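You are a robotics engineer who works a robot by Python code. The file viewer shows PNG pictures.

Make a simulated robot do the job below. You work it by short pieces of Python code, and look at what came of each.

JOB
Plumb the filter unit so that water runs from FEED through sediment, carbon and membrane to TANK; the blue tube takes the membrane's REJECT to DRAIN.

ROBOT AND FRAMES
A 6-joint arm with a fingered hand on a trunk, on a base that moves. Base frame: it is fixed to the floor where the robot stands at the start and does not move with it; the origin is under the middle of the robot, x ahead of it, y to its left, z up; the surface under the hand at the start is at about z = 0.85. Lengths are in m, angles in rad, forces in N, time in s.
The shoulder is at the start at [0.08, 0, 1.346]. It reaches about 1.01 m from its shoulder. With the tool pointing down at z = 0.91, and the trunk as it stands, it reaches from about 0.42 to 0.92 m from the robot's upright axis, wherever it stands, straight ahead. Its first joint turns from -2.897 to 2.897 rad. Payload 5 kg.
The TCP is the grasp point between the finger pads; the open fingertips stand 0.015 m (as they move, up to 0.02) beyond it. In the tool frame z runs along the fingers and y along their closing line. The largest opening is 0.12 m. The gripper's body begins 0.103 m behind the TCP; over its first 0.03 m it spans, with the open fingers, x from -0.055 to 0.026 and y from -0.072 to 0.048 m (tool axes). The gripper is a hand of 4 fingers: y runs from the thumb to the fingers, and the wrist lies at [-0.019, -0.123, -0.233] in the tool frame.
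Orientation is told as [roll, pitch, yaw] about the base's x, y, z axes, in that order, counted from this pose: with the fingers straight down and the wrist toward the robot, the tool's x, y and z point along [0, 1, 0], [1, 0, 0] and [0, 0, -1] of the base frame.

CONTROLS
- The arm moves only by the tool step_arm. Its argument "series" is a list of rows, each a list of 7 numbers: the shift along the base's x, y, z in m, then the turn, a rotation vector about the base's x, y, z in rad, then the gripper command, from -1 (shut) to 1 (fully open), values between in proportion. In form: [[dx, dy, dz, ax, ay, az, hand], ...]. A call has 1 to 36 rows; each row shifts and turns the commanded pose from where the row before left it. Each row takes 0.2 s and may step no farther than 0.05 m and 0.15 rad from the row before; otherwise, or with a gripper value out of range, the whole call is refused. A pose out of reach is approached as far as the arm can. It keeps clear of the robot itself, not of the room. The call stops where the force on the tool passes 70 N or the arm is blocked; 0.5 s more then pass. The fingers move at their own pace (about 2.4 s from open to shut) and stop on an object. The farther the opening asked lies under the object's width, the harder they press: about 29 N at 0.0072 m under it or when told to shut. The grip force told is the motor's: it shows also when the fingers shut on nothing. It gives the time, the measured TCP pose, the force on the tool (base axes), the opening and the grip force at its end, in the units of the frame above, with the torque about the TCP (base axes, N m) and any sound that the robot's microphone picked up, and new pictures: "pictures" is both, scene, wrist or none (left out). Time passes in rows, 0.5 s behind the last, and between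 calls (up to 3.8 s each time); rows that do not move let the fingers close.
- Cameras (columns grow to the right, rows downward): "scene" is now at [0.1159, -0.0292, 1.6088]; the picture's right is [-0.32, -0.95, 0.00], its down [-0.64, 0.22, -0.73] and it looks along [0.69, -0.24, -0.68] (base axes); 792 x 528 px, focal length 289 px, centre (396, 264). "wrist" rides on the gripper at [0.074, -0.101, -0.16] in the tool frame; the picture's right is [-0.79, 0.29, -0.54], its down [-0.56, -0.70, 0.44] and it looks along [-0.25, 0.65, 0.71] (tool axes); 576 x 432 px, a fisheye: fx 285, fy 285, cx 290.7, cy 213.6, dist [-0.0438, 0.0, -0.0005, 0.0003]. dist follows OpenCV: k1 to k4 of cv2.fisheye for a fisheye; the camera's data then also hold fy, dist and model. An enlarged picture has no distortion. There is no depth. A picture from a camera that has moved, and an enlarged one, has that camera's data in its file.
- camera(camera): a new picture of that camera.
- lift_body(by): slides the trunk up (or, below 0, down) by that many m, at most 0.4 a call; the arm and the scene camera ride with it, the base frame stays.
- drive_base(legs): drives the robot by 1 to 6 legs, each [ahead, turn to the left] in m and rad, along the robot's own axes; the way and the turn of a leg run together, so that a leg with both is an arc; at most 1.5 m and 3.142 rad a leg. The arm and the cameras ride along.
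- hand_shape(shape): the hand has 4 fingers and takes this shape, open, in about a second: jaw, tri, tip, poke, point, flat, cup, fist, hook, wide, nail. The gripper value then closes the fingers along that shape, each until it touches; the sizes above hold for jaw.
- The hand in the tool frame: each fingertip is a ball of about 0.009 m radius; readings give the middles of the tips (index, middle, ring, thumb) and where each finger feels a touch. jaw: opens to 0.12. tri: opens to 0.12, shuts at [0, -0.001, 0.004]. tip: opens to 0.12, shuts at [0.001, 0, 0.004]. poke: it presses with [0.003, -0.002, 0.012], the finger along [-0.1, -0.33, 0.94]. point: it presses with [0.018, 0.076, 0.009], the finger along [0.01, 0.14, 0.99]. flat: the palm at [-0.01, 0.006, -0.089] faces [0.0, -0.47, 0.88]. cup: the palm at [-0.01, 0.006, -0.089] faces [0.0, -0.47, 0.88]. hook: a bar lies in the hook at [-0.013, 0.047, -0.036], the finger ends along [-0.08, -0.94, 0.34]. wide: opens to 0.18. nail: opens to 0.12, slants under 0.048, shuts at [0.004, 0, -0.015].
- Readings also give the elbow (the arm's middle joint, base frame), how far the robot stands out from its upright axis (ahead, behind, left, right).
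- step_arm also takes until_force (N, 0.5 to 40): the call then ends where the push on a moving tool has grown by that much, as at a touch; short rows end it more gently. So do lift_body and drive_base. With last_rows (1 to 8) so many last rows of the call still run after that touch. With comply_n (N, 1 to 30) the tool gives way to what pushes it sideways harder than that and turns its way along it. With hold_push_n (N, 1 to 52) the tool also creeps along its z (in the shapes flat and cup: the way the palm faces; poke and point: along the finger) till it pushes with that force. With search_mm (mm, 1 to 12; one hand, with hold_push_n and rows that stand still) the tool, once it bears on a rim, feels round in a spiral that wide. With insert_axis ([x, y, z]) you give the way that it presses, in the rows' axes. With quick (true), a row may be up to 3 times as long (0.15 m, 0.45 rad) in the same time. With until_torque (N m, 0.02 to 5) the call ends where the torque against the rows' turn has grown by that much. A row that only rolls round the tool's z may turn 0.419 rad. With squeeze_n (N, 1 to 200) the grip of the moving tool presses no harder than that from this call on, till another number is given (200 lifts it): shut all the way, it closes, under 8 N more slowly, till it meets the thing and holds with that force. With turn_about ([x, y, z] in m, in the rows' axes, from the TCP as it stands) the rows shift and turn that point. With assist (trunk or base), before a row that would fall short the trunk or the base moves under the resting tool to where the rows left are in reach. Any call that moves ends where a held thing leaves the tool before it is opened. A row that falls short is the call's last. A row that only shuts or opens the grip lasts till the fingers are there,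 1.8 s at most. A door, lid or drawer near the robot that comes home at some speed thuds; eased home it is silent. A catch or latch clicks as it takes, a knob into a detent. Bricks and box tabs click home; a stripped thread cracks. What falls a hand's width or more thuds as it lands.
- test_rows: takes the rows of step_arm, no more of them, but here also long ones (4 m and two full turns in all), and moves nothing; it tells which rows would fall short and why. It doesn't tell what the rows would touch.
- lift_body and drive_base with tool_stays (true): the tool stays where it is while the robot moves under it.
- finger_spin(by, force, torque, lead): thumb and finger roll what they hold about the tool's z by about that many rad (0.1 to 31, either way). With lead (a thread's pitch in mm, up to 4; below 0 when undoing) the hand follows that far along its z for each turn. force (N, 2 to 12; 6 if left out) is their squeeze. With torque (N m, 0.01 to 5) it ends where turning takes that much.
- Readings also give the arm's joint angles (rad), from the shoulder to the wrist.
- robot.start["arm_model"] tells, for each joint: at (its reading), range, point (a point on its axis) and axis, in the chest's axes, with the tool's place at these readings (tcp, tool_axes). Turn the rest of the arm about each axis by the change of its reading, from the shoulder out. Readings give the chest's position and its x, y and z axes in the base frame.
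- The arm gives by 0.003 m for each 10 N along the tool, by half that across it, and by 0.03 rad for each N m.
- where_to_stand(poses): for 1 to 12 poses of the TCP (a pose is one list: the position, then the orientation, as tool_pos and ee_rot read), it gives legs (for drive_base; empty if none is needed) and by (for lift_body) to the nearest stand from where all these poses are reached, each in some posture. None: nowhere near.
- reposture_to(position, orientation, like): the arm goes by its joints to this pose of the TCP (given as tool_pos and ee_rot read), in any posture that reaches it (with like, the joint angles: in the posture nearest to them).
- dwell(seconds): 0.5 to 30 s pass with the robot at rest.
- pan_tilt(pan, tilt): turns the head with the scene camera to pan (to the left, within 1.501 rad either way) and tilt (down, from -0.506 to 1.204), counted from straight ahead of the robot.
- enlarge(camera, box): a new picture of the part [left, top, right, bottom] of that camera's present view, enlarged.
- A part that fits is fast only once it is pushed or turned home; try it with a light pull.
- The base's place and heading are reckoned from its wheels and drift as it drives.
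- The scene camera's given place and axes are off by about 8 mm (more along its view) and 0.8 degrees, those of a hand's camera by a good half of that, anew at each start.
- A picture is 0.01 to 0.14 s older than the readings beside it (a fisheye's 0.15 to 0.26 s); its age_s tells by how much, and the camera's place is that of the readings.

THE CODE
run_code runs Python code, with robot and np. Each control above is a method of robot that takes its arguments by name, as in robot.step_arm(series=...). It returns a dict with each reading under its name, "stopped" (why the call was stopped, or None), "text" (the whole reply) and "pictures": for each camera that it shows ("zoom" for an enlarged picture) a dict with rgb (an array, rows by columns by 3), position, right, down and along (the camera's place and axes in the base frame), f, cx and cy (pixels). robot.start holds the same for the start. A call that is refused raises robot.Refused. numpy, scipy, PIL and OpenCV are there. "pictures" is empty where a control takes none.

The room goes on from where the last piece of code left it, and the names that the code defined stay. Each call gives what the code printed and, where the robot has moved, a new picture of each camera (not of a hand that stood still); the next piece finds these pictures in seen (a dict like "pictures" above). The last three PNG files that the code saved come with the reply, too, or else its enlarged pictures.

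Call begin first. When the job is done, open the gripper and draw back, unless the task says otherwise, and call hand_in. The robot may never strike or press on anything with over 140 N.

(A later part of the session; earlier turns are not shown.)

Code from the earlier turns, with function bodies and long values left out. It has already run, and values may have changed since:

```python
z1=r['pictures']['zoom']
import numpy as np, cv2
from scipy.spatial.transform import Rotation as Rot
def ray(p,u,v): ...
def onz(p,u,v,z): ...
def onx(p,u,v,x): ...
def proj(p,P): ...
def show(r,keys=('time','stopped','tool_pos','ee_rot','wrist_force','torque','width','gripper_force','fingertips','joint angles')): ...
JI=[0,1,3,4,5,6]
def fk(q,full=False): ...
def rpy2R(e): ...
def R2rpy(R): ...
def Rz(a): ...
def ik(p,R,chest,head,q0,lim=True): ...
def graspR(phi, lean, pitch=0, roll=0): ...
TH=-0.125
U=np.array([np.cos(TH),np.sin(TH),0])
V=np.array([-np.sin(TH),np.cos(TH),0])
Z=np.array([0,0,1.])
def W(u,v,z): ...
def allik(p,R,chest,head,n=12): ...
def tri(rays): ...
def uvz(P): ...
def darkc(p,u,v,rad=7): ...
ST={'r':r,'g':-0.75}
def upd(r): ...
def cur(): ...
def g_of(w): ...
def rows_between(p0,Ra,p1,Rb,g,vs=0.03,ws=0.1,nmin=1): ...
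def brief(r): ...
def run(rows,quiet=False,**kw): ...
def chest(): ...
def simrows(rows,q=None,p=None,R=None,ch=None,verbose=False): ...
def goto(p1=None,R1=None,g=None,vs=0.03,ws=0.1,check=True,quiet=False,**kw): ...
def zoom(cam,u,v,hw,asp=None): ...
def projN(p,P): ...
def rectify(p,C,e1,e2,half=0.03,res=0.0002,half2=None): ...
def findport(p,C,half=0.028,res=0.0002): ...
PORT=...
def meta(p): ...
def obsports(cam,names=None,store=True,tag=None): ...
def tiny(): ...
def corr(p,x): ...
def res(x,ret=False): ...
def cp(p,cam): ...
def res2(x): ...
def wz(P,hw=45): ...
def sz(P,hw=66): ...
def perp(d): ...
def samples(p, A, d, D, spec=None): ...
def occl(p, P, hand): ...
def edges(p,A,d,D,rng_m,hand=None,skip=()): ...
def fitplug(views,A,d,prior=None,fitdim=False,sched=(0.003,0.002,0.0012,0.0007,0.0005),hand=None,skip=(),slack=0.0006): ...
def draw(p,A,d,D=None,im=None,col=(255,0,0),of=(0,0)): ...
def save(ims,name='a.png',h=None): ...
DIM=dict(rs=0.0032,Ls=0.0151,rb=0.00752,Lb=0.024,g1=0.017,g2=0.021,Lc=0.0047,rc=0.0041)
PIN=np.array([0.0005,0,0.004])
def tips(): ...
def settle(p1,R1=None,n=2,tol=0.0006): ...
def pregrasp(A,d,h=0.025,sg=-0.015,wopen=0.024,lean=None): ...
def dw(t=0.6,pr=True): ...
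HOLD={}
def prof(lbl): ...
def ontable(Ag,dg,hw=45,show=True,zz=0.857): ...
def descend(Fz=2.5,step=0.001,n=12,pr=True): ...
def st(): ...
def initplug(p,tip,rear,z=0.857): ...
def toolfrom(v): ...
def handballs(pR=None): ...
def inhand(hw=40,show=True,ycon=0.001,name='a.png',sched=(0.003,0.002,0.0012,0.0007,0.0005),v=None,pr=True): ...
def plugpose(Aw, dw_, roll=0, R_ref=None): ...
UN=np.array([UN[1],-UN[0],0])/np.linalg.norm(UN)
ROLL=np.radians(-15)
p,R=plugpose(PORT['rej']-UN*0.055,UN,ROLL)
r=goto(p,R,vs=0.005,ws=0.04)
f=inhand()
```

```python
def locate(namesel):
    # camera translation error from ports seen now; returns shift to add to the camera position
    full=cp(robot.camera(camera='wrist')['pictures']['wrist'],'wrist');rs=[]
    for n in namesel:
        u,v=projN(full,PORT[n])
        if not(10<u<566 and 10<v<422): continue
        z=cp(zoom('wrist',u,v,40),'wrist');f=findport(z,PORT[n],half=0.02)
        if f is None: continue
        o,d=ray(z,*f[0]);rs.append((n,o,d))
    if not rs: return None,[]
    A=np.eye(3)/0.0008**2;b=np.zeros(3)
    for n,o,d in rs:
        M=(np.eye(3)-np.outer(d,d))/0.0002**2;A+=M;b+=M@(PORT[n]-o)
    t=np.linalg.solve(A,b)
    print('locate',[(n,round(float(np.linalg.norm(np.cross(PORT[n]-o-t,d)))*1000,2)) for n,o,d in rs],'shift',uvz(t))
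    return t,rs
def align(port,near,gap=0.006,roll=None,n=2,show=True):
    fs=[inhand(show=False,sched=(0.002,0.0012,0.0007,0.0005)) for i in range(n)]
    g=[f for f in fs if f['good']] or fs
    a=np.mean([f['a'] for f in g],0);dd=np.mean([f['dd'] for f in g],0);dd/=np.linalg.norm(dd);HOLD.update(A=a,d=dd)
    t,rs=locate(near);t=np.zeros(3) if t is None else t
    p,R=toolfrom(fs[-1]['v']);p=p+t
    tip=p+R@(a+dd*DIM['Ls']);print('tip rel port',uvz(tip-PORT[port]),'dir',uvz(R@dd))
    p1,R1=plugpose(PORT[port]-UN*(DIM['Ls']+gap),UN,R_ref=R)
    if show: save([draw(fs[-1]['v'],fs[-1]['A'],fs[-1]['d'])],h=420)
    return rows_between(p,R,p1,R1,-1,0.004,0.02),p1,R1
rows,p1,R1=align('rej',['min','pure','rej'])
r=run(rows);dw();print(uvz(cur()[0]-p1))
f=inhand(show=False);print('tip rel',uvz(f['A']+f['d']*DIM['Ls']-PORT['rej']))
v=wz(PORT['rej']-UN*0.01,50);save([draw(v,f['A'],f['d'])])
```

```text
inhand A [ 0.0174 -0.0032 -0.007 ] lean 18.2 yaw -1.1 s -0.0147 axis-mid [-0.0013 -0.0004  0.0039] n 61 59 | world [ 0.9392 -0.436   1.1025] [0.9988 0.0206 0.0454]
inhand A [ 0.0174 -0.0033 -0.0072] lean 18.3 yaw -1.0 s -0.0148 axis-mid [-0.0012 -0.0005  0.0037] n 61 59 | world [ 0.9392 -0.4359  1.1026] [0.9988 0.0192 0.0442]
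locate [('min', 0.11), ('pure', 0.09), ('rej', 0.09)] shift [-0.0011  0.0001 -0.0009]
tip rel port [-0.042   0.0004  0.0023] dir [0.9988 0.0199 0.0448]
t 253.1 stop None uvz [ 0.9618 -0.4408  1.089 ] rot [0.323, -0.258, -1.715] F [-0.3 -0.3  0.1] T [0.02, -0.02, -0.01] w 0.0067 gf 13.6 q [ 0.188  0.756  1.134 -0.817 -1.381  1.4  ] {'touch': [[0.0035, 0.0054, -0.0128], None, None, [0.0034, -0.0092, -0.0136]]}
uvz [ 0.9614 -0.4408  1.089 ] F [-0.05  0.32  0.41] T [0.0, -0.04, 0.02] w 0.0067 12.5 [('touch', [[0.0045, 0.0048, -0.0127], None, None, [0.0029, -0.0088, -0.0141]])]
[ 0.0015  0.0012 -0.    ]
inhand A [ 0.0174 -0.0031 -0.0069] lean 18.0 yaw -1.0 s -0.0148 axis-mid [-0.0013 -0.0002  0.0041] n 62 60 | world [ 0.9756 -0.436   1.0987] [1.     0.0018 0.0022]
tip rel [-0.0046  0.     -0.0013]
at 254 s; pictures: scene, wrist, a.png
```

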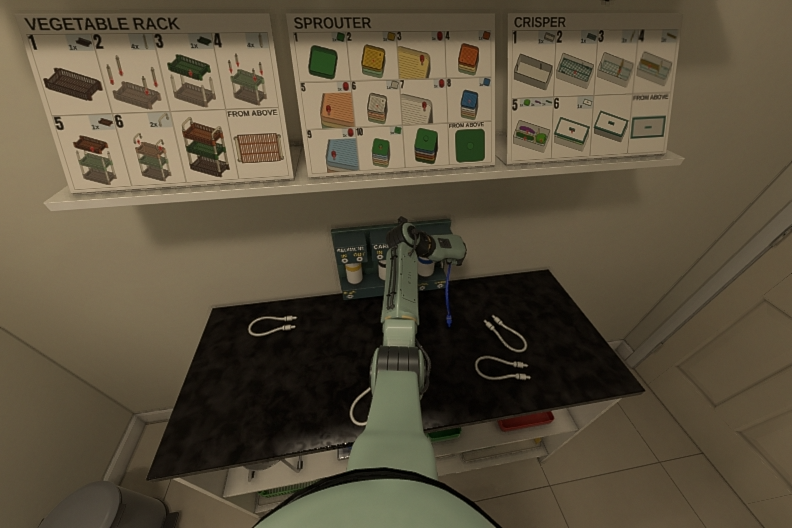

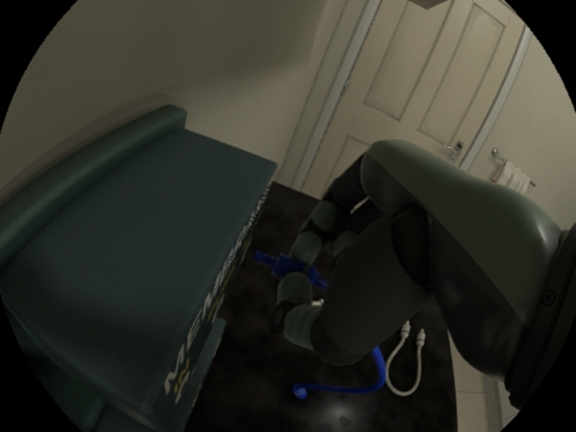

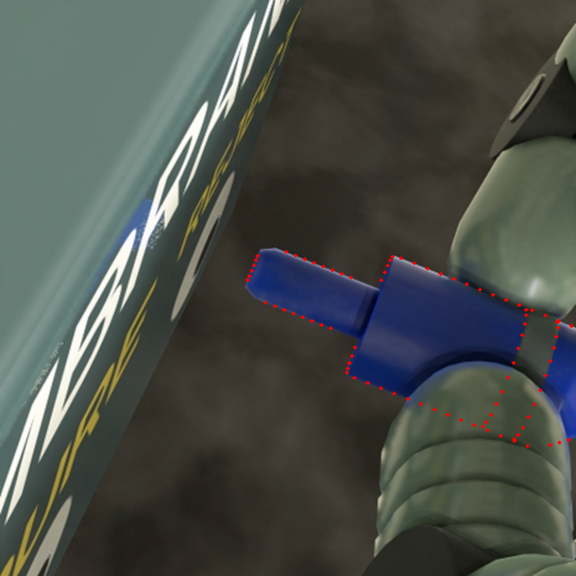

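```python
def push(n,step=0.0015,Fmax=8,extra=np.zeros(3)):
    for i in range(n):
        r=run([list(UN*step+extra)+[0,0,0,-1]],quiet=True);snd=[l for l in r['text'].split('\n') if 'sound' in l or 'click' in l or 'hear' in l]
        F=uvz(dw(0.5,False));r2=ST['r'];snd+=[l for l in r2['text'].split('\n') if 'sound' in l or 'click' in l or 'hear' in l]
        p,R=cur();print('A-u %.4f'%((p+R@HOLD['A'])@U-0.9953),'F',np.round(F,1),'gf',r2['gripper_force'],r2['width'],r2.get('touch'),snd)
        if r['stopped'] or np.linalg.norm(F)>Fmax or snd: break
    return F
run([list(Z*0.0009-V*0.0005)+[0,0,0,-1]],quiet=True)
F=push(12,Fmax=5)
v=wz(PORT['rej']-UN*0.01,50);save([v['rgb']],h=420)
```

```text
A-u -0.0190 F [-0.3 -0.1 -0.2] gf 13.2 0.0067 [[0.004, 0.0053, -0.0128], None, None, [0.0036, -0.0089, -0.0137]] []
A-u -0.0164 F [ 0.3  0.  -0.3] gf 12.7 0.0067 [[0.004, 0.0052, -0.0131], None, None, [0.0025, -0.0093, -0.0138]] []
A-u -0.0150 F [ 0.1  0.1 -0.3] gf 13.0 0.0067 [[0.0042, 0.005, -0.013], None, None, [0.0023, -0.0087, -0.014]] []
A-u -0.0147 F [ 0.   0.3 -0.1] gf 12.7 0.0067 [[0.004, 0.005, -0.0133], None, None, [0.0033, -0.0083, -0.0146]] []
A-u -0.0116 F [-0.2 -0.1 -0.1] gf 12.7 0.0065 [[0.0043, 0.0051, -0.0131], None, None, [0.003, -0.0098, -0.014]] []
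A-u -0.0112 F [-0.5  0.6 -0.5] gf 13.0 0.0064 [[0.0043, 0.0048, -0.0133], None, None, [0.004, -0.0093, -0.0142]] []
A-u -0.0085 F [-2.1 -0.3 -0.5] gf 24.8 0.0059 [[0.0039, 0.0051, -0.0124], None, None, [0.0036, -0.0091, -0.0132]] []
A-u -0.0072 F [-3.6  0.9 -0.8] gf 28.8 0.0056 [[0.0034, 0.0051, -0.0124], None, None, [0.0055, -0.0092, -0.0119]] []
A-u -0.0067 F [-5.   1.4 -0.4] gf 29.1 0.0056 [[0.0038, 0.0051, -0.0119], None, None, [0.0048, -0.0095, -0.0115]] []
at 265 s; pictures: scene, wrist, a.png
```

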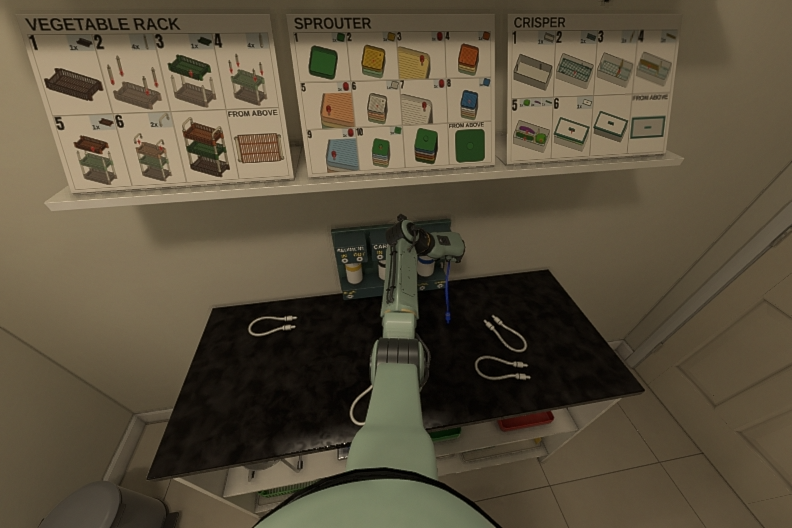

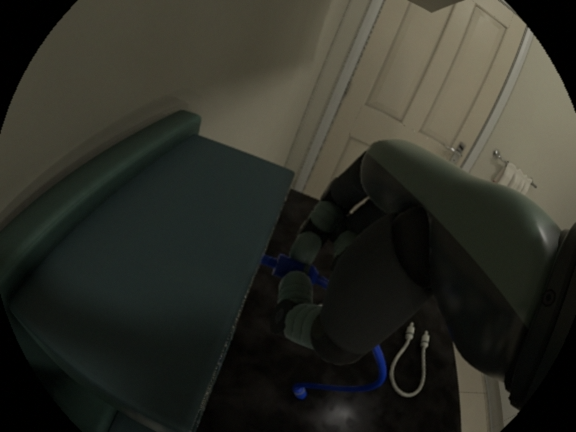

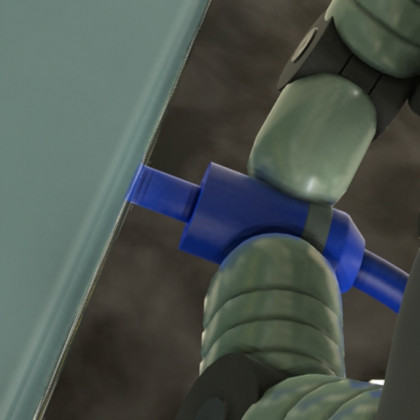

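```python
F=push(8,Fmax=14)
print(ST['r']['text'])
f=inhand(show=False)
v=wz(PORT['rej']-UN*0.01,50);save([draw(v,f['A'],f['d'])],h=576)
```

```text
A-u -0.0047 F [-2.9  0.6 -1.3] gf 28.5 0.0056 [[0.0048, 0.006, -0.0124], None, None, [0.0049, -0.0083, -0.0123]] []
A-u -0.0042 F [-4.5  1.3 -0.8] gf 29.2 0.0056 [[0.0043, 0.005, -0.0117], None, None, [0.0054, -0.0091, -0.0118]] []
A-u -0.0038 F [-6.1  1.2 -0.6] gf 28.8 0.0056 [[0.004, 0.0052, -0.0118], None, None, [0.0045, -0.0095, -0.0127]] []
A-u -0.0043 F [-7.2  1.7 -0.6] gf 28.9 0.0056 [[0.0036, 0.0047, -0.0125], None, None, [0.0047, -0.0092, -0.0121]] []
A-u -0.0029 F [-10.1   1.9  -0.8] gf 28.8 0.0056 [[0.0045, 0.0054, -0.0126], None, None, [0.0048, -0.0089, -0.0118]] []
A-u -0.0003 F [-11.9   1.3  -1.1] gf 28.8 0.0053 [[0.0039, 0.0052, -0.0115], None, None, [0.0054, -0.0098, -0.012]] []
A-u 0.0016 F [-10.    2.4  -0.8] gf 29.5 0.0054 [[0.0044, 0.0054, -0.012], None, None, [0.0044, -0.0089, -0.0121]] ['heard: snap']
time: 272.8
tool_pos: [0.9196, -0.562, 1.0884]
ee_rot: [0.325, -0.256, -1.712]
wrist_force: [-9.2, 3.3, -0.9]
mean force: [-9.67, 3.6, -0.84]
torque: [-0.07, -0.09, 0.11]
width: 0.0054
gripper_force: 29.5
shape: nail
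fingertips: [[0.0056, 0.0109, -0.0147], [-0.0114, -0.0023, -0.0706], [-0.0341, -0.0047, -0.0777], [0.0028, -0.0149, -0.0168]]
touch: [[0.0044, 0.0054, -0.012], -, -, [0.0044, -0.0089, -0.0121]]
joint angles: [0.183, 0.822, 0.0, 1.004, -0.827, -1.339, 1.45]
elbow: [0.5318, -0.272, 1.2169]
trunk travel left (down, up): [-0.744, 0.096]
robot x, y, heading: [0.1432, -0.1546, -0.135]
stands out: [0.853, 0.296, 0.338, 0.347]
chest position: [0.143, -0.1565, 1.4654]
chest axes: [[0.9905, -0.1373, 0.0013], [0.1373, 0.9905, -0.0002], [-0.0012, 0.0004, 1.0]]
head pan, tilt: [-0.148, 0.75]
heard: snap
BAD A [ 0.0161 -0.0026 -0.0061] lean 17.4 yaw -2.2 s -0.0143 axis-mid [-0.0017 -0.      0.0054] n 23 20 | world [ 0.9941 -0.4374  1.0982] [0.9996 0.0257 0.0091]
at 273 s; pictures: scene, wrist, a.png
```

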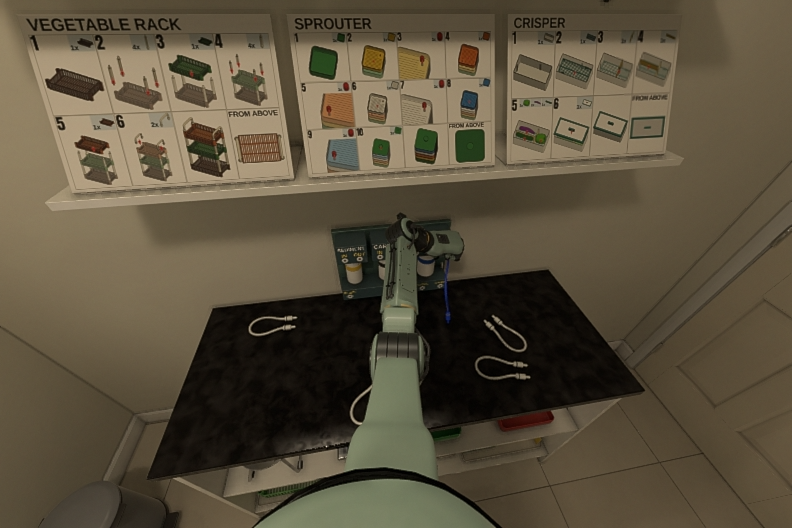

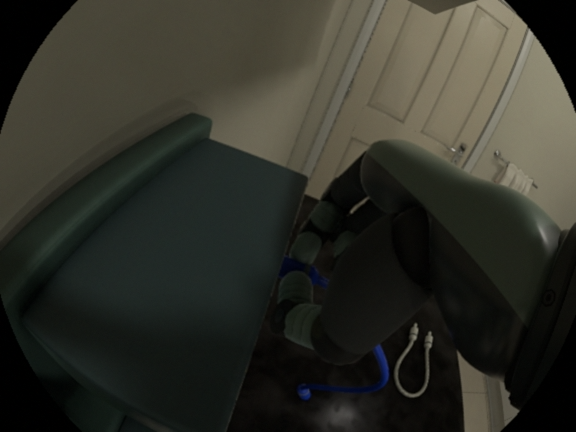

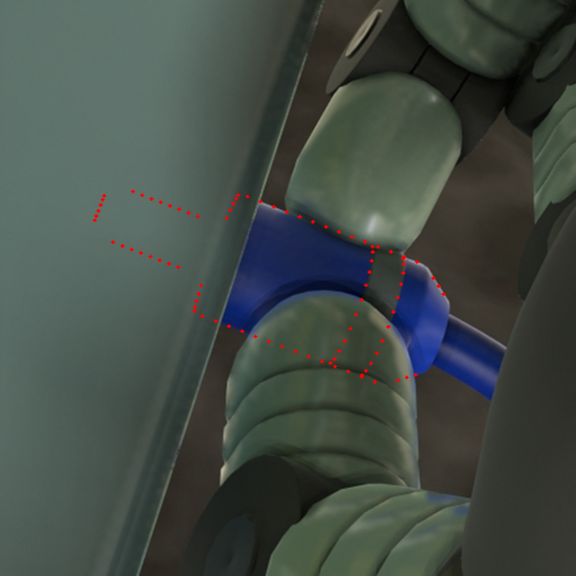

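```python
F=push(2,step=0.001,Fmax=16)
f=inhand(show=False)
def pulltest(Fp=3.5,n=12):
    for i in range(n):
        r=run([list(-UN*0.001)+[0,0,0,-1]],quiet=True);F=uvz(dw(0.5,False))
        if F[0]>Fp or r['stopped']: break
    p,R=cur();print('pull: steps',i+1,'A-u %.4f'%((p+R@HOLD['A'])@U-0.9953),'F',np.round(F,1),r.get('heard'))
    return F
F=pulltest()
f=inhand(show=False)
```

```text
A-u 0.0027 F [-10.    2.5  -1.5] gf 29.2 0.0054 [[0.0041, 0.005, -0.0126], None, None, [0.0056, -0.0098, -0.012]] []
A-u 0.0023 F [-11.1   2.3  -2. ] gf 29.3 0.0054 [[0.0039, 0.0054, -0.0119], None, None, [0.005, -0.0093, -0.0122]] []
BAD A [ 0.0155 -0.0026 -0.0053] lean 19.3 yaw -2.5 s -0.0141 axis-mid [-0.002   0.      0.0058] n 16 15 | world [ 0.9948 -0.4371  1.0979] [ 0.9994  0.0224 -0.0265]
pull: steps 8 A-u 0.0013 F [ 3.5  2.2 -2.4] None
BAD A [ 0.0174 -0.0028 -0.0058] lean 18.7 yaw -0.6 s -0.0146 axis-mid [-0.0018 -0.0001  0.0054] n 23 19 | world [ 0.9962 -0.4376  1.0978] [ 0.9999 -0.0072 -0.0114]
at 281 s; pictures: scene, wrist, 547_zoom.png, 565_zoom.png
```

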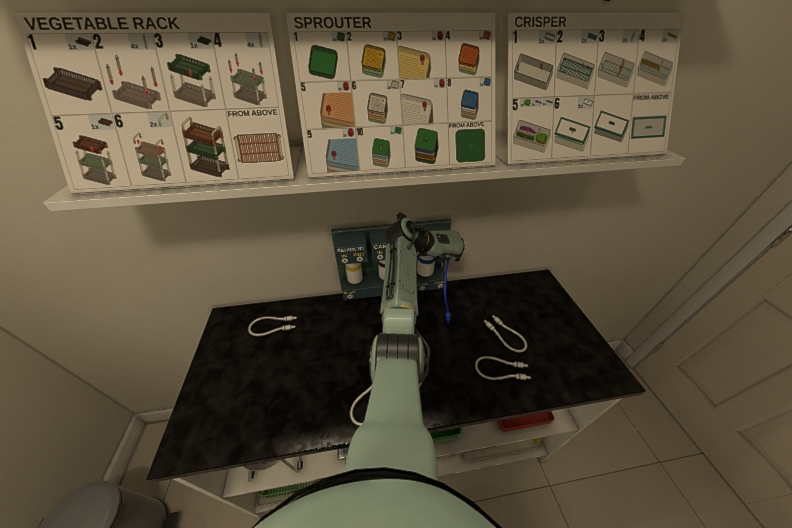

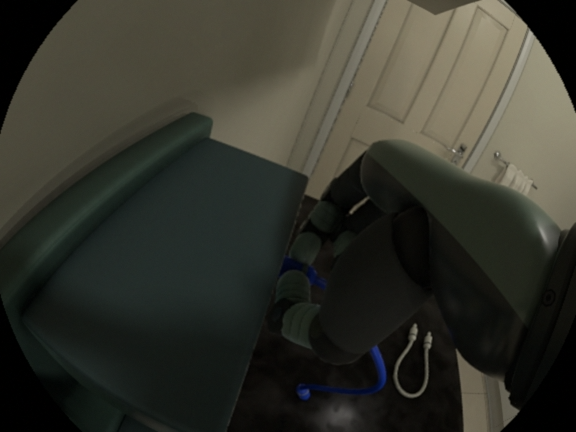

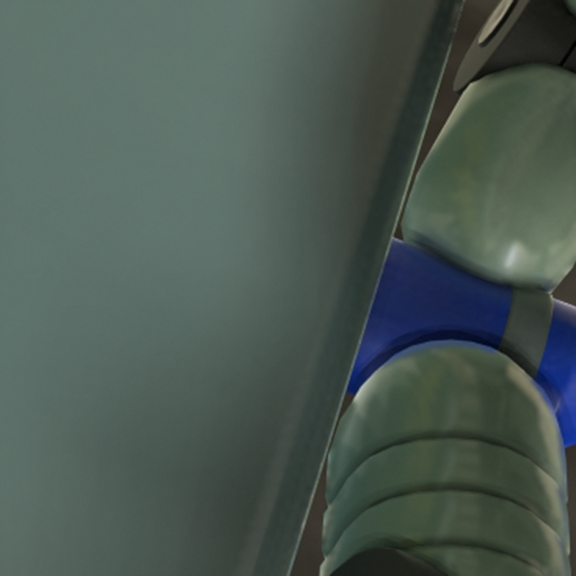

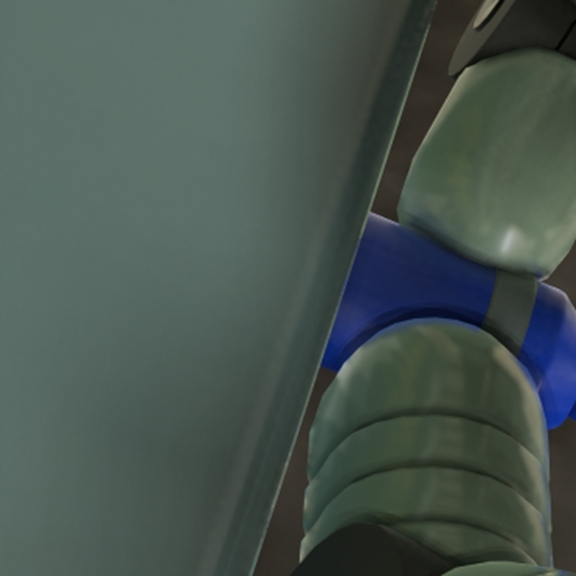

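```python
def release(wopen=0.025,up=0.03,back=0.06):
    run([list(UN*0.002)+[0,0,0,-1]],quiet=True)
    r=run([[0,0,0,0,0,0,g_of(wopen)]]*2,quiet=True);st()
    p,R=cur();d=R@HOLD['d'];n=-R[:,2]+(R[:,2]@d)*d;n/=np.linalg.norm(n)
    r=goto(p+n*up-UN*0.01,vs=0.005,until_force=5,quiet=True)
    if not r['stopped']: r=goto(cur()[0]-UN*back+n*0.01,vs=0.01,until_force=5)
    return r
r=release();dw()
def seated(port,show=True,hw=40):
    v=wz(PORT[port]-UN*0.012,hw)
    f=fitplug([v],PORT[port]-UN*0.0005,UN,prior=lambda A,d:list(np.cross(A-PORT[port],UN)/0.0007)+list(np.cross(d,UN)/0.03),hand=handballs(),slack=1e-5,skip=('stem','tip'),sched=(0.003,0.002,0.0012,0.0007,0.0005))
    print('seated',port,uvz(f['A']-PORT[port]),uvz(f['d']),f['n'],f['inl']);f['v']=v
    if show: save([v['rgb']],h=480)
    return f
f=seated('rej')
```

```text
z 1.0885 [-0.5 -0.2  0.1] w 0.0259 0.1 [0.0045, 0.0218, -0.0156] [0.0026, -0.023, -0.0165] None
t 288.6 stop None uvz [ 0.9113 -0.4314  1.1275] rot [0.325, -0.256, -1.714] F [-0.6  0.4  0.8] T [-0.01, -0.03, 0.02] w 0.0259 gf 0.1 q [ 0.188  0.653  1.449 -0.796 -1.527  1.246] {}
uvz [ 0.9113 -0.4313  1.1274] F [ 0.04 -0.03  0.16] T [0.03, 0.0, -0.01] w 0.0259 0.1 []
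seated rej [0.0006 0.0038 0.0042] [0.9969 0.0438 0.0649] 67 50
at 289 s; pictures: scene, wrist, a.png
```

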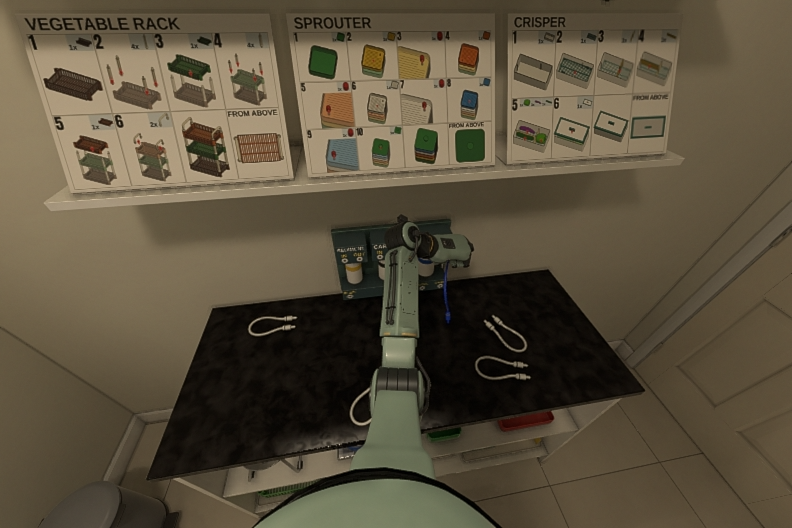

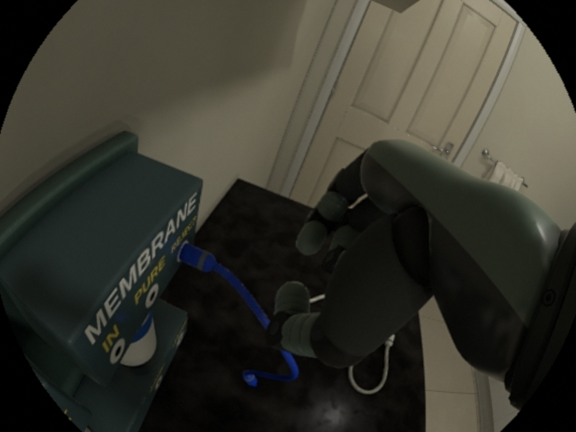

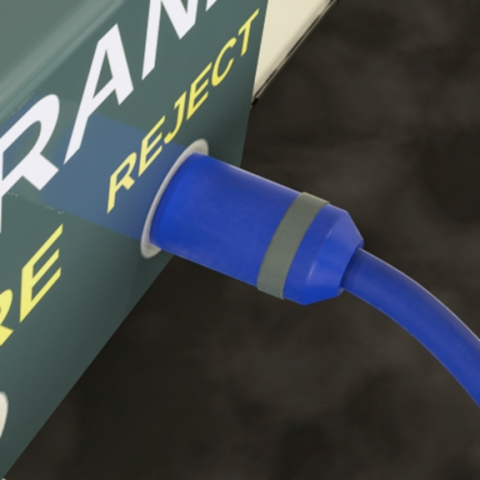

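```python
w=cp(seen['wrist'],'wrist');sc=cp(seen['scene'],'scene')
P,e=tri([ray(w,250,378),ray(sc,448,319)]);print(uvz(P),e)
va=wz(P,35);vb=sz(P+Z*0.01,66)
f=fitplug([va,vb],P-Z*0.013,-Z,sched=(0.005,0.004,0.003,0.002,0.0012,0.0007))
print(uvz(f['A']),uvz(f['d']),f['n'],f['inl'],f['offs'])
save([draw(va,f['A'],f['d'],of=f['offs'][0]),draw(vb,f['A'],f['d'],of=f['offs'][1])])
def sideR(d,h,lean):
    h=h-(h@d)*d;h/=np.linalg.norm(h);z=d*np.sin(lean)+h*np.cos(lean);x=d*np.cos(lean)-h*np.sin(lean)
    return np.c_[x,np.cross(z,x),z]
for psi in (-90,-70,-50,-30):
    h=U*np.cos(np.radians(psi))+V*np.sin(np.radians(psi));R=sideR(-Z,h,np.radians(38))
    print(psi,[np.round(q[JI],2) for q in allik(P,R,*chest(),6)])
```

```text
[ 0.8885 -0.4476  0.8593] [0.0016824974097771762, 0.0016824974097771946]
[ 0.9005 -0.3994  0.9819] [-0.1049 -0.1735 -0.9792] 77 48 [[-0.      0.    ]
 [-0.034  -0.0882]]
-90 [array([ 0.24,  0.45,  0.94, -0.91, -0.61, -0.03])]
-70 [array([ 0.37,  0.35,  1.11, -0.17, -0.41, -0.94])]
-50 [array([ 0.51,  0.35,  1.1 ,  0.73, -0.56, -2.  ]), array([ 0.51,  0.35,  1.1 , -2.41,  0.56,  1.15])]
-30 [array([ 0.64,  0.47,  0.91,  1.06, -0.89, -2.52]), array([ 0.64,  0.47,  0.91, -2.08,  0.89,  0.62])]
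at 289 s; pictures: a.png
```

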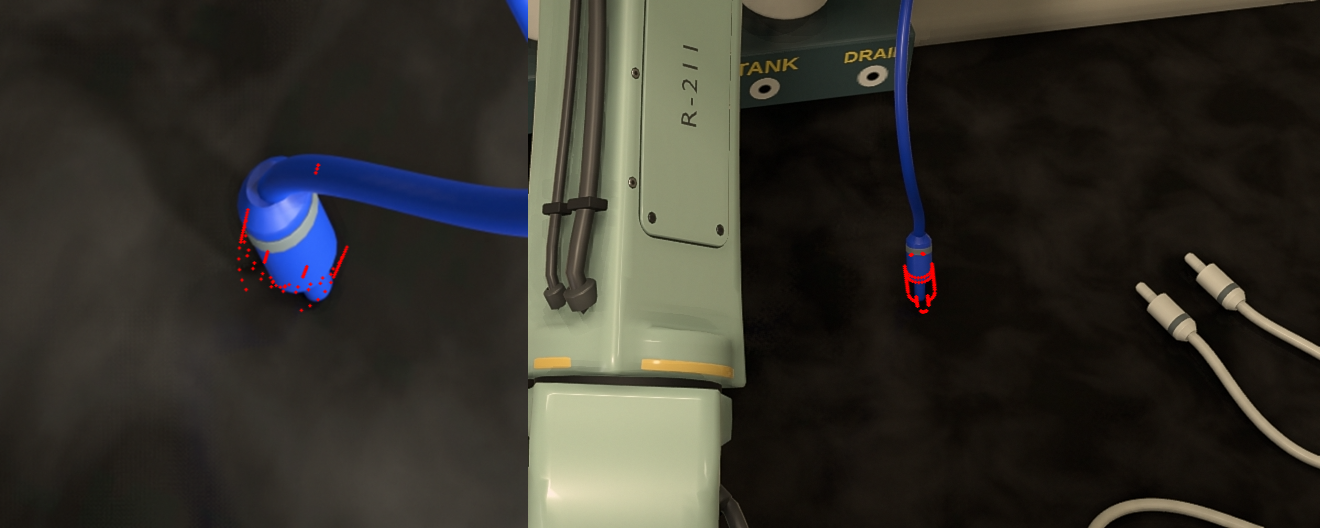

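```python
def init2(views,tips_,rears):
    T_,e=tri([ray(p,*x) for p,x in zip(views,tips_)]);B_,e2=tri([ray(p,*x) for p,x in zip(views,rears)])
    print('tip',uvz(T_),'rear',uvz(B_),'len %.4f'%np.linalg.norm(T_-B_),np.round(e,4),np.round(e2,4))
    d=(T_-B_)/np.linalg.norm(T_-B_);return (T_+B_)/2+d*0.0068,d
A1,d1=init2([va,vb],[(349,322),(391,298)],[(292,205),(391,238)])
f=fitplug([va,vb],A1,d1,sched=(0.002,0.0012,0.0007))
print(uvz(f['A']),uvz(f['d']),f['n'],f['inl'],f['offs'])
save([draw(va,f['A'],f['d'],of=f['offs'][0]),draw(vb,f['A'],f['d'],of=f['offs'][1])[100:400,250:550]],h=350)
```

```text
tip [ 0.8765 -0.4424  0.8517] rear [ 0.8974 -0.4451  0.8837] len 0.0383 [0.0008 0.0008] [0.0002 0.0002]
[ 0.8842 -0.4438  0.8634] [-0.499   0.0158 -0.8665] 163 149 [[ 0.     -0.0004]
 [-0.0003  0.0002]]
at 289 s; pictures: a.png
```

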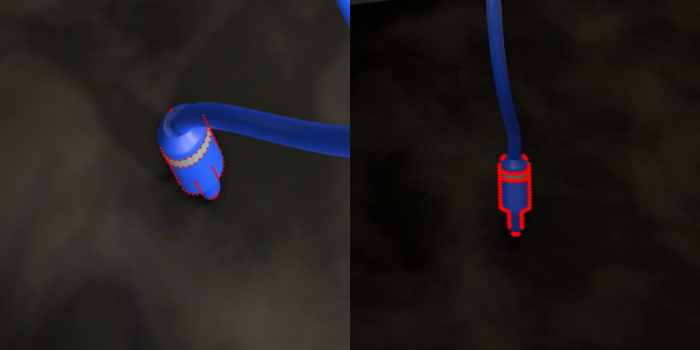

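```python
SPH=[('cam',(0.077,-0.109,-0.169),0.021),('wrist',(-0.019,-0.123,-0.233),0.068),('palm1',(-0.018,-0.062,-0.15),0.05),('palm2',(-0.018,0.0,-0.11),0.042),('thb',(0.008,-0.062,-0.095),0.023),('thm',(0,-0.062,-0.052),0.019),('ipip',(0,0.04,-0.04),0.012),('ring',(-0.037,0.035,-0.042),0.013),('imcp',(0,0.035,-0.09),0.018)]
FACE=0.9953
def boxd(P,lo,hi):
    q=np.maximum(np.maximum(np.array(lo)-P,P-np.array(hi)),0);return np.linalg.norm(q)
BOX={'blocks':((FACE,-0.462,1.08),(1.08,-0.072,1.168)),'rail':((FACE,-0.465,0.903),(1.08,-0.072,0.965)),'can':((FACE+0.008,-0.42,0.96),(1.08,-0.095,1.09)),'plate':((1.058,-0.47,0.9),(1.08,-0.06,1.195)),'wall':((1.072,-2,0),(2,2,3)),'shelf':((0.85,-1,1.41),(1.1,0.46,1.9)),'table':((0.545,-0.95,0.0),(1.1,0.45,0.85))}
def clear(p,R,q=None,ch=None):
    best=(9,)
    L=[(n,p+R@np.array(c),r_) for n,c,r_ in SPH]
    if q is not None:
        c,h=ch or chest();pts=fk(q,True)[2];el=c+Rz(h)@pts[3];wr=p+R@np.array(SPH[1][1])
        L+=[('fore',el+(wr-el)*t,0.06) for t in (0,0.25,0.5,0.75)]
    for n,P,r_ in L:
        for b,(lo,hi) in BOX.items():
            dd=boxd(uvz(P),lo,hi)-r_
            if dd<best[0]: best=(round(dd,4),n,b)
    return best
def plan(way,g,vs=0.015,ws=0.06,q=None,start=None,ch=None,pr=True):
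    p,R=start or cur();q=np.array(ST['r']['joint angles']) if q is None else q;c,h=ch or chest();allrows=[]
    for p1,R1 in way:
        rows=rows_between(p,R,p1,R1,g,vs,ws);worst=0;jump=0;cl=(9,)
        for row in rows:
            p=p+np.array(row[:3]);R=Rot.from_rotvec(row[3:6]).as_matrix()@R
            qn,e=ik(p,R,c,h,q);worst=max(worst,e);jump=max(jump,np.abs(qn-q).max());q=qn;cl=min(cl,clear(p,R,q,(c,h)))
        if pr: print(len(rows),'rows err %.4f jump %.2f'%(worst,jump),cl,np.round(q[JI],2))
        allrows.append(rows)
    return allrows,q
A1,d1=f['A'],f['d'];LS=np.radians(31)
dg=d1+0.15*(-Z);dg/=np.linalg.norm(dg)
Rg=sideR(dg,-V,LS);G=A1-d1*0.015;pg=G-Rg@PIN
ROLL2=np.radians(-42)
Rf=graspR(TH,LS,0,ROLL2)
way=[(cur()[0]+V*0.10-U*0.03,cur()[1]),(pg+V*0.12+Z*0.08,Rg),(pg+V*0.05+Z*0.012,Rg),(pg,Rg),(pg+Z*0.04-U*0.01,Rg),(W(0.89,-0.44,0.95),Rf),(PORT['drain']-UN*0.05-Rf@PIN,Rf),(PORT['drain']-UN*0.015-Rf@PIN,Rf)]
rr,q=plan(way,g_of(0.03))
# hose length of a lying tube
pts=[(596,298),(560,296),(520,286),(480,277),(450,277),(420,288),(403,310),(410,335),(435,355),(470,367),(510,367),(550,360),(585,351),(613,349)]
Pp=np.array([onz(z1,*x,0.854) for x in pts]);print('hose',np.linalg.norm(np.diff(Pp,axis=0),axis=1).sum())
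```

```text
7 rows err 0.0000 jump 0.03 (np.float64(0.0427), 'wrist', 'shelf') [ 0.02  0.56  1.62 -0.89 -1.69  1.28]
37 rows err 0.0000 jump 0.05 (np.float64(0.0319), 'imcp', 'blocks') [-0.02  0.59  1.06 -0.79 -1.27 -0.47]
7 rows err 0.0000 jump 0.06 (np.float64(0.0282), 'palm2', 'rail') [ 0.09  0.64  0.77 -0.84 -1.02 -0.36]
4 rows err 0.0000 jump 0.04 (np.float64(0.018), 'ipip', 'table') [ 0.18  0.7   0.62 -0.87 -0.9  -0.34]
3 rows err 0.0000 jump 0.12 (np.float64(0.0313), 'ipip', 'table') [ 0.18  0.61  0.91 -0.77 -1.04 -0.52]
36 rows err 0.0000 jump 0.09 (np.float64(0.0415), 'imcp', 'rail') [ 0.15  0.38  1.02 -1.55 -0.97  2.09]
4 rows err 0.0000 jump 0.19 (np.float64(0.0504), 'thm', 'table') [ 0.13  0.65  0.49 -1.72 -1.01  2.41]
3 rows err 0.0162 jump 0.28 (np.float64(0.0252), 'thm', 'rail') [ 0.13  0.81  0.21 -1.79 -1.01  2.55]
hose 0.2849844426743786
at 289 s; pictures: none, as the robot has not moved
```

```python
r=run(rr[0])
r=upd(robot.lift_body(by=-0.11,tool_stays=True));brief(r)
upd(robot.hand_shape(shape='tip'));run([[0,0,0,0,0,0,g_of(0.032)]]*2,quiet=True)
rr,q=plan(way[1:],g_of(0.032))
```

```text
t 291.1 stop None uvz [ 0.8811 -0.3323  1.1259] rot [0.325, -0.258, -1.714] F [-0.1 -0.  -0.6] T [0.01, 0.02, -0.02] w 0.0298 gf 0.0 q [ 0.021  0.557  1.625 -0.888 -1.684  1.281] {}
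t 293.3 stop None uvz [ 0.8816 -0.3317  1.1284] rot [0.325, -0.256, -1.715] F [-0.   0.3  0.3] T [0.0, 0.03, 0.0] w 0.0298 gf 0.0 q [ 0.021  0.717  1.709 -0.925 -1.838  1.086] {}
37 rows err 0.0000 jump 0.05 (np.float64(0.0319), 'imcp', 'blocks') [-0.02  0.63  1.33 -0.75 -1.49 -0.68]
7 rows err 0.0000 jump 0.03 (np.float64(0.0282), 'palm2', 'rail') [ 0.1   0.6   1.17 -0.73 -1.28 -0.64]
4 rows err 0.0000 jump 0.02 (np.float64(0.018), 'ipip', 'table') [ 0.18  0.62  1.1  -0.7  -1.19 -0.67]
3 rows err 0.0000 jump 0.05 (np.float64(0.0313), 'ipip', 'table') [ 0.18  0.61  1.25 -0.67 -1.29 -0.76]
36 rows err 0.0000 jump 0.08 (np.float64(0.0415), 'imcp', 'rail') [ 0.15  0.35  1.41 -1.33 -1.02  1.68]
4 rows err 0.0000 jump 0.08 (np.float64(0.0504), 'thm', 'table') [ 0.13  0.49  1.11 -1.42 -1.01  1.86]
3 rows err 0.0000 jump 0.07 (np.float64(0.0252), 'thm', 'rail') [ 0.12  0.61  0.91 -1.48 -1.01  1.96]
at 297 s; pictures: scene, wrist
```

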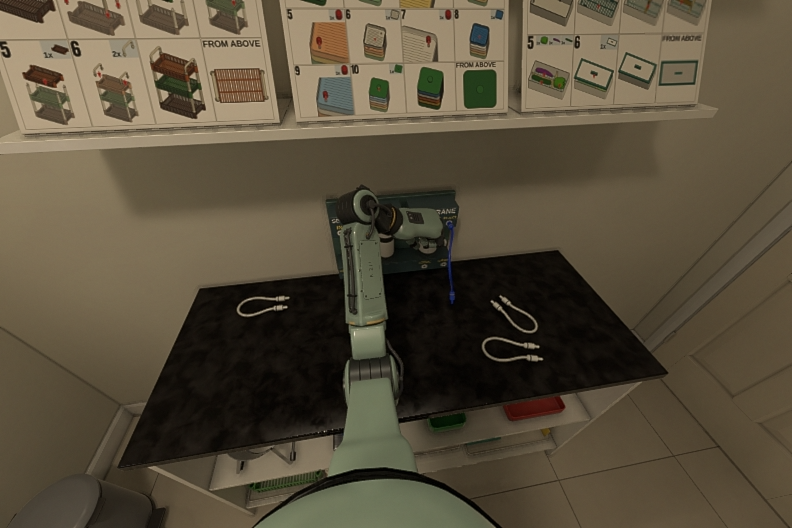

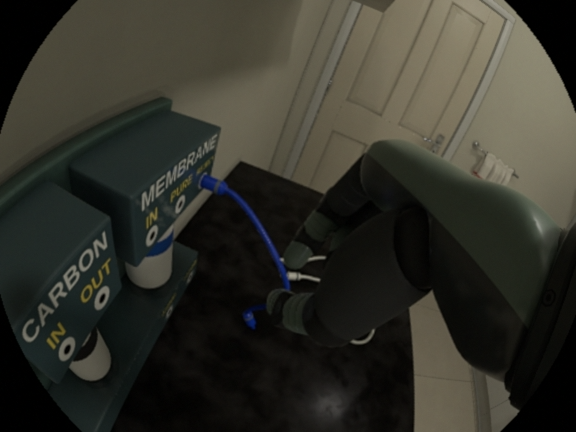

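```python
vs_=sz(A1,66)
r=run(rr[0],until_force=None) if False else run(rr[0])
r=goto(pg+V*0.05+Z*0.012,Rg,vs=0.01);dw()
vw=wz(A1-d1*0.008,45)
f=fitplug([vw,vs_],A1,d1,hand=None,sched=(0.003,0.002,0.0012,0.0007))
print(uvz(f['A']),uvz(f['d']),f['n'],f['inl'],f['offs'])
save([draw(vw,f['A'],f['d'],of=f['offs'][0])],h=420)
```

```text
t 304.9 stop None uvz [ 0.8911 -0.3232  0.9568] rot [-1.011, 0.449, -0.125] F [ 0.4 -0.3  0.3] T [-0.02, -0.02, 0.0] w 0.0304 gf 0.2 q [-0.016  0.623  1.33  -0.747 -1.482 -0.679] {}
t 307.4 stop None uvz [ 0.8916 -0.3904  0.8918] rot [-1.017, 0.462, -0.128] F [-0.1  0.3 -0.4] T [-0.02, 0.01, -0.02] w 0.0304 gf 0.0 q [ 0.094  0.607  1.159 -0.731 -1.279 -0.637] {}
uvz [ 0.8916 -0.3901  0.892 ] F [-0.11  0.16 -0.48] T [-0.01, 0.01, 0.01] w 0.0304 0.0 []
[ 0.884  -0.4444  0.8652] [-0.4865  0.013  -0.8736] 153 148 [[-0.0003 -0.0003]
 [ 0.0007 -0.0008]]
at 308 s; pictures: scene, wrist, a.png
```

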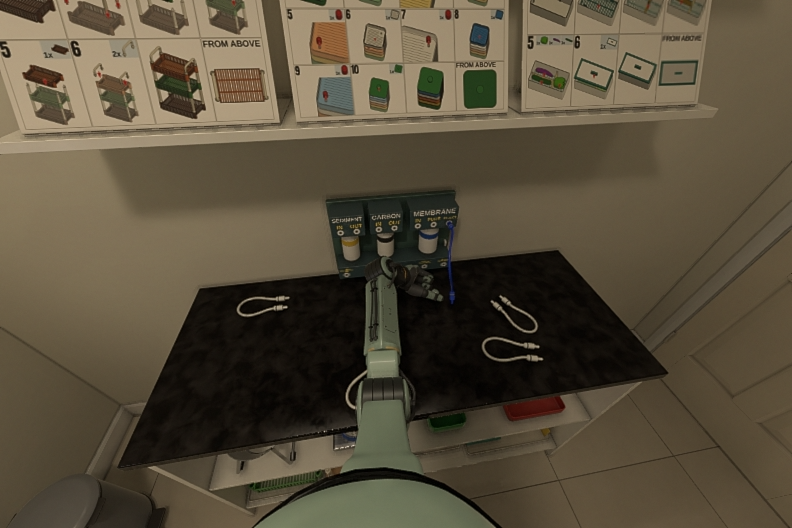

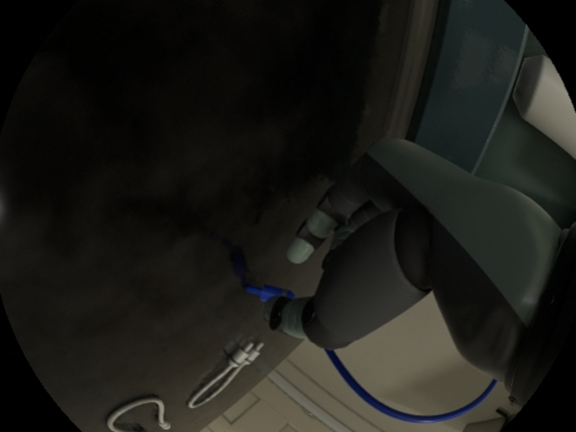

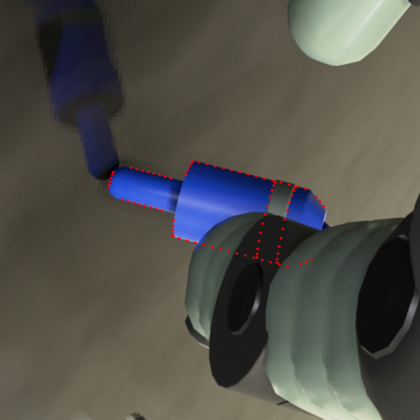

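```python
A1,d1=f['A'],f['d'];G=A1-d1*0.015;pg=G-Rg@PIN
r=goto(pg+V*0.02+Z*0.003,Rg,vs=0.008,quiet=True)
r=goto(pg,Rg,vs=0.004,until_force=3);st()
def relplug(Ag,dg,hw=40,sp=0.002,show=True):
    v=wz(Ag-dg*0.005,hw)
    f=fitplug([v],Ag,dg,prior=lambda A,d:list((A-Ag)/sp)+list((d-dg)/0.06),hand=handballs(toolfrom(v)),slack=1e-5);f['v']=v
    p,R=toolfrom(v);a=R.T@(f['A']-p);dd=R.T@f['d'];ft=np.array(ST['r']['fingertips']);mid=(ft[0]+ft[3])/2;t=(mid-a)@dd
    print('A',a,'lean %.1f yaw %.1f'%(np.degrees(np.arctan2(dd[2],dd[0])),np.degrees(np.arcsin(dd[1]))),'s %.4f'%t,'axis-mid',a+dd*t-mid,f['n'],f['inl'],'world',uvz(f['A']),uvz(f['d']))
    f['a']=a;f['dd']=dd;f['err']=R@(a-dd*0.015-mid)
    if show: save([draw(v,f['A'],f['d'])],h=420)
    return f
f=relplug(A1,d1)
```

```text
t 311.0 stop None uvz [ 0.8915 -0.4412  0.8802] rot [-1.018, 0.454, -0.131] F [ 0.1 -1.2 -0.7] T [-0.03, 0.0, 0.04] w 0.0304 gf 0.1 q [ 0.176  0.623  1.098 -0.709 -1.187 -0.665] {}
z 0.8804 [0.4 0.1 0.2] w 0.0304 0.2 [0.0019, 0.0243, 0.0046] [0.0, -0.0268, 0.0034] None
A [0.0124 0.001  0.0127] lean 30.2 yaw -3.6 s -0.0140 axis-mid [-0.0007  0.0032  0.0016] 90 87 world [ 0.8856 -0.4455  0.8648] [-0.4936  0.0247 -0.8693]
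at 311 s; pictures: scene, wrist, a.png
```

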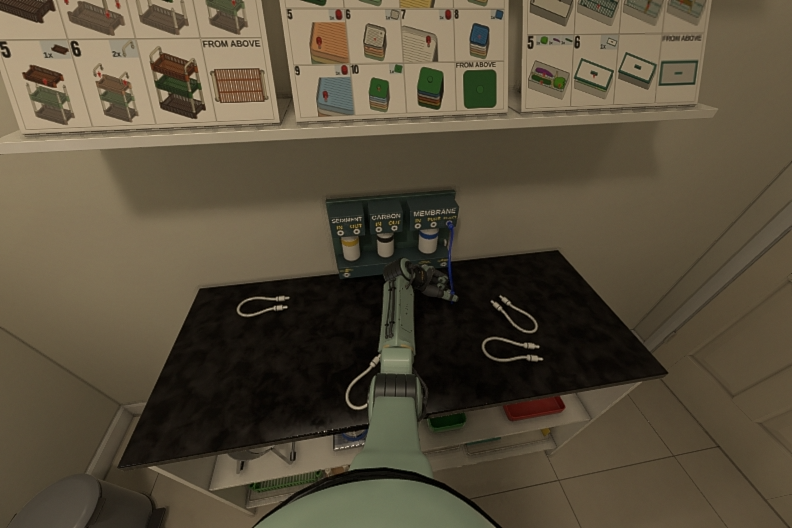

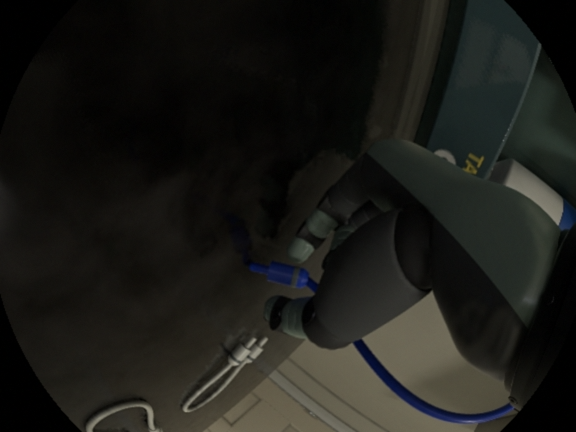

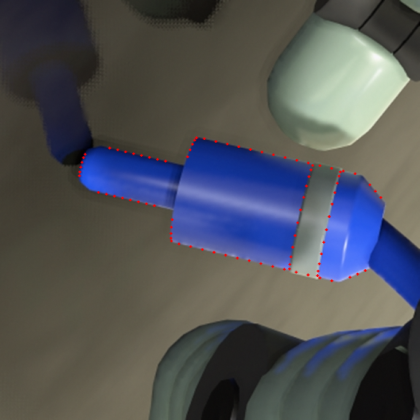

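```python
r=run([list(f['err']/2)+[0,0,0,ST['g']]]*2,quiet=True);st()
f=relplug(f['A'],f['d'],show=False)
r=run([[0,0,0,0,0,0,-1]]*4,squeeze_n=20,quiet=True);st()
HOLD.update(A=f['a']-np.array([0,0.001,0]),d=f['dd'])
f=inhand()
```

```text
z 0.8805 [ 0.1 -0.1  0.2] w 0.0304 0.0 [0.0019, 0.0243, 0.0046] [0.0, -0.0268, 0.0034] None
A [ 0.0142 -0.002   0.0111] lean 30.3 yaw -3.5 s -0.0150 axis-mid [ 0.0003  0.0001 -0.0005] 90 86 world [ 0.8848 -0.445   0.8655] [-0.4927  0.0234 -0.8699]
t 315.2 stop stopped in row 4: the held thing left the tool; the commanded pose is now the measured one uvz [ 0.895  -0.4433  0.8804] rot [-1.018, 0.453, -0.129] F [0.2 0.  0.1] T [0.0, -0.01, -0.02] w 0.0 gf 0.0 q [ 0.18   0.634  1.077 -0.709 -1.178 -0.66 ] {'touch': [[0.0094, 0.0023, -0.0181], None, None, None]}
z 0.8805 [ 0.   0.1 -0.1] w 0.0 19.6 [0.0027, 0.0028, 0.0047] [-0.0012, -0.0083, 0.0046] [[0.0077, 0.001, -0.0187], None, None, [0.0053, -0.0096, -0.02]]
BAD A [ 0.0154 -0.0008  0.0111] lean 24.8 yaw 7.3 s -0.0161 axis-mid [ 0.0001 -0.0001 -0.0003] n 6 4 | world [ 0.8855 -0.4444  0.864 ] [-0.3181  0.1178 -0.9407]
at 316 s; pictures: scene, wrist, a.png
```

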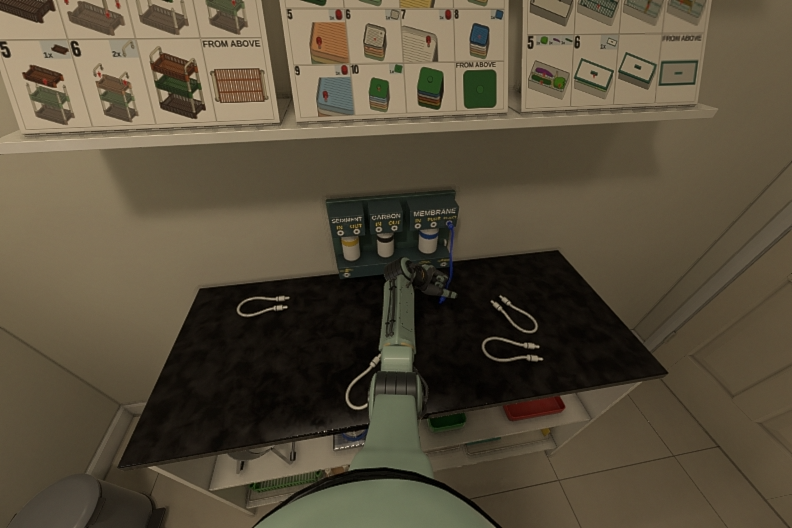

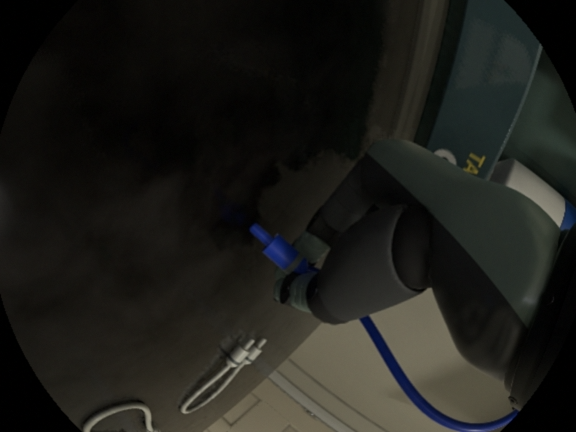

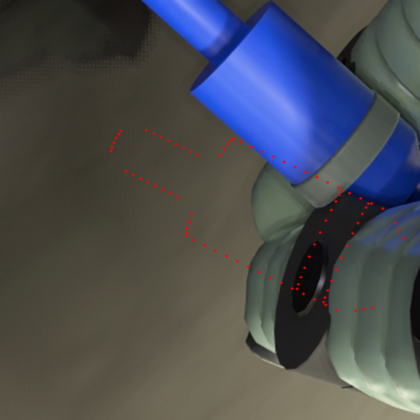

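```python
r=run([[0,0,0,0,0,0,g_of(0.034)]]*2,quiet=True);st()
r=goto(cur()[0]+V*0.075+Z*0.012,vs=0.006,until_force=3);dw(1.0)
vw=wz(A1-d1*0.008,55);vs_=sz(A1,66)
save([vw['rgb'],vs_['rgb']])
```

```text
z 0.8805 [0.  0.2 0.3] w 0.0318 0.1 [-0.0002, 0.0263, 0.0051] [-0.0009, -0.0274, 0.0044] None
t 322.0 stop None uvz [ 0.8954 -0.369   0.8921] rot [-1.018, 0.453, -0.128] F [-0.6 -0.5  0. ] T [0.0, 0.04, 0.02] w 0.0318 gf 0.1 q [ 0.058  0.606  1.161 -0.749 -1.299 -0.606] {}
uvz [ 0.8954 -0.3694  0.8921] F [-0.02  0.04  0.09] T [-0.02, 0.02, -0.01] w 0.0318 0.0 []
at 323 s; pictures: scene, wrist, a.png
```

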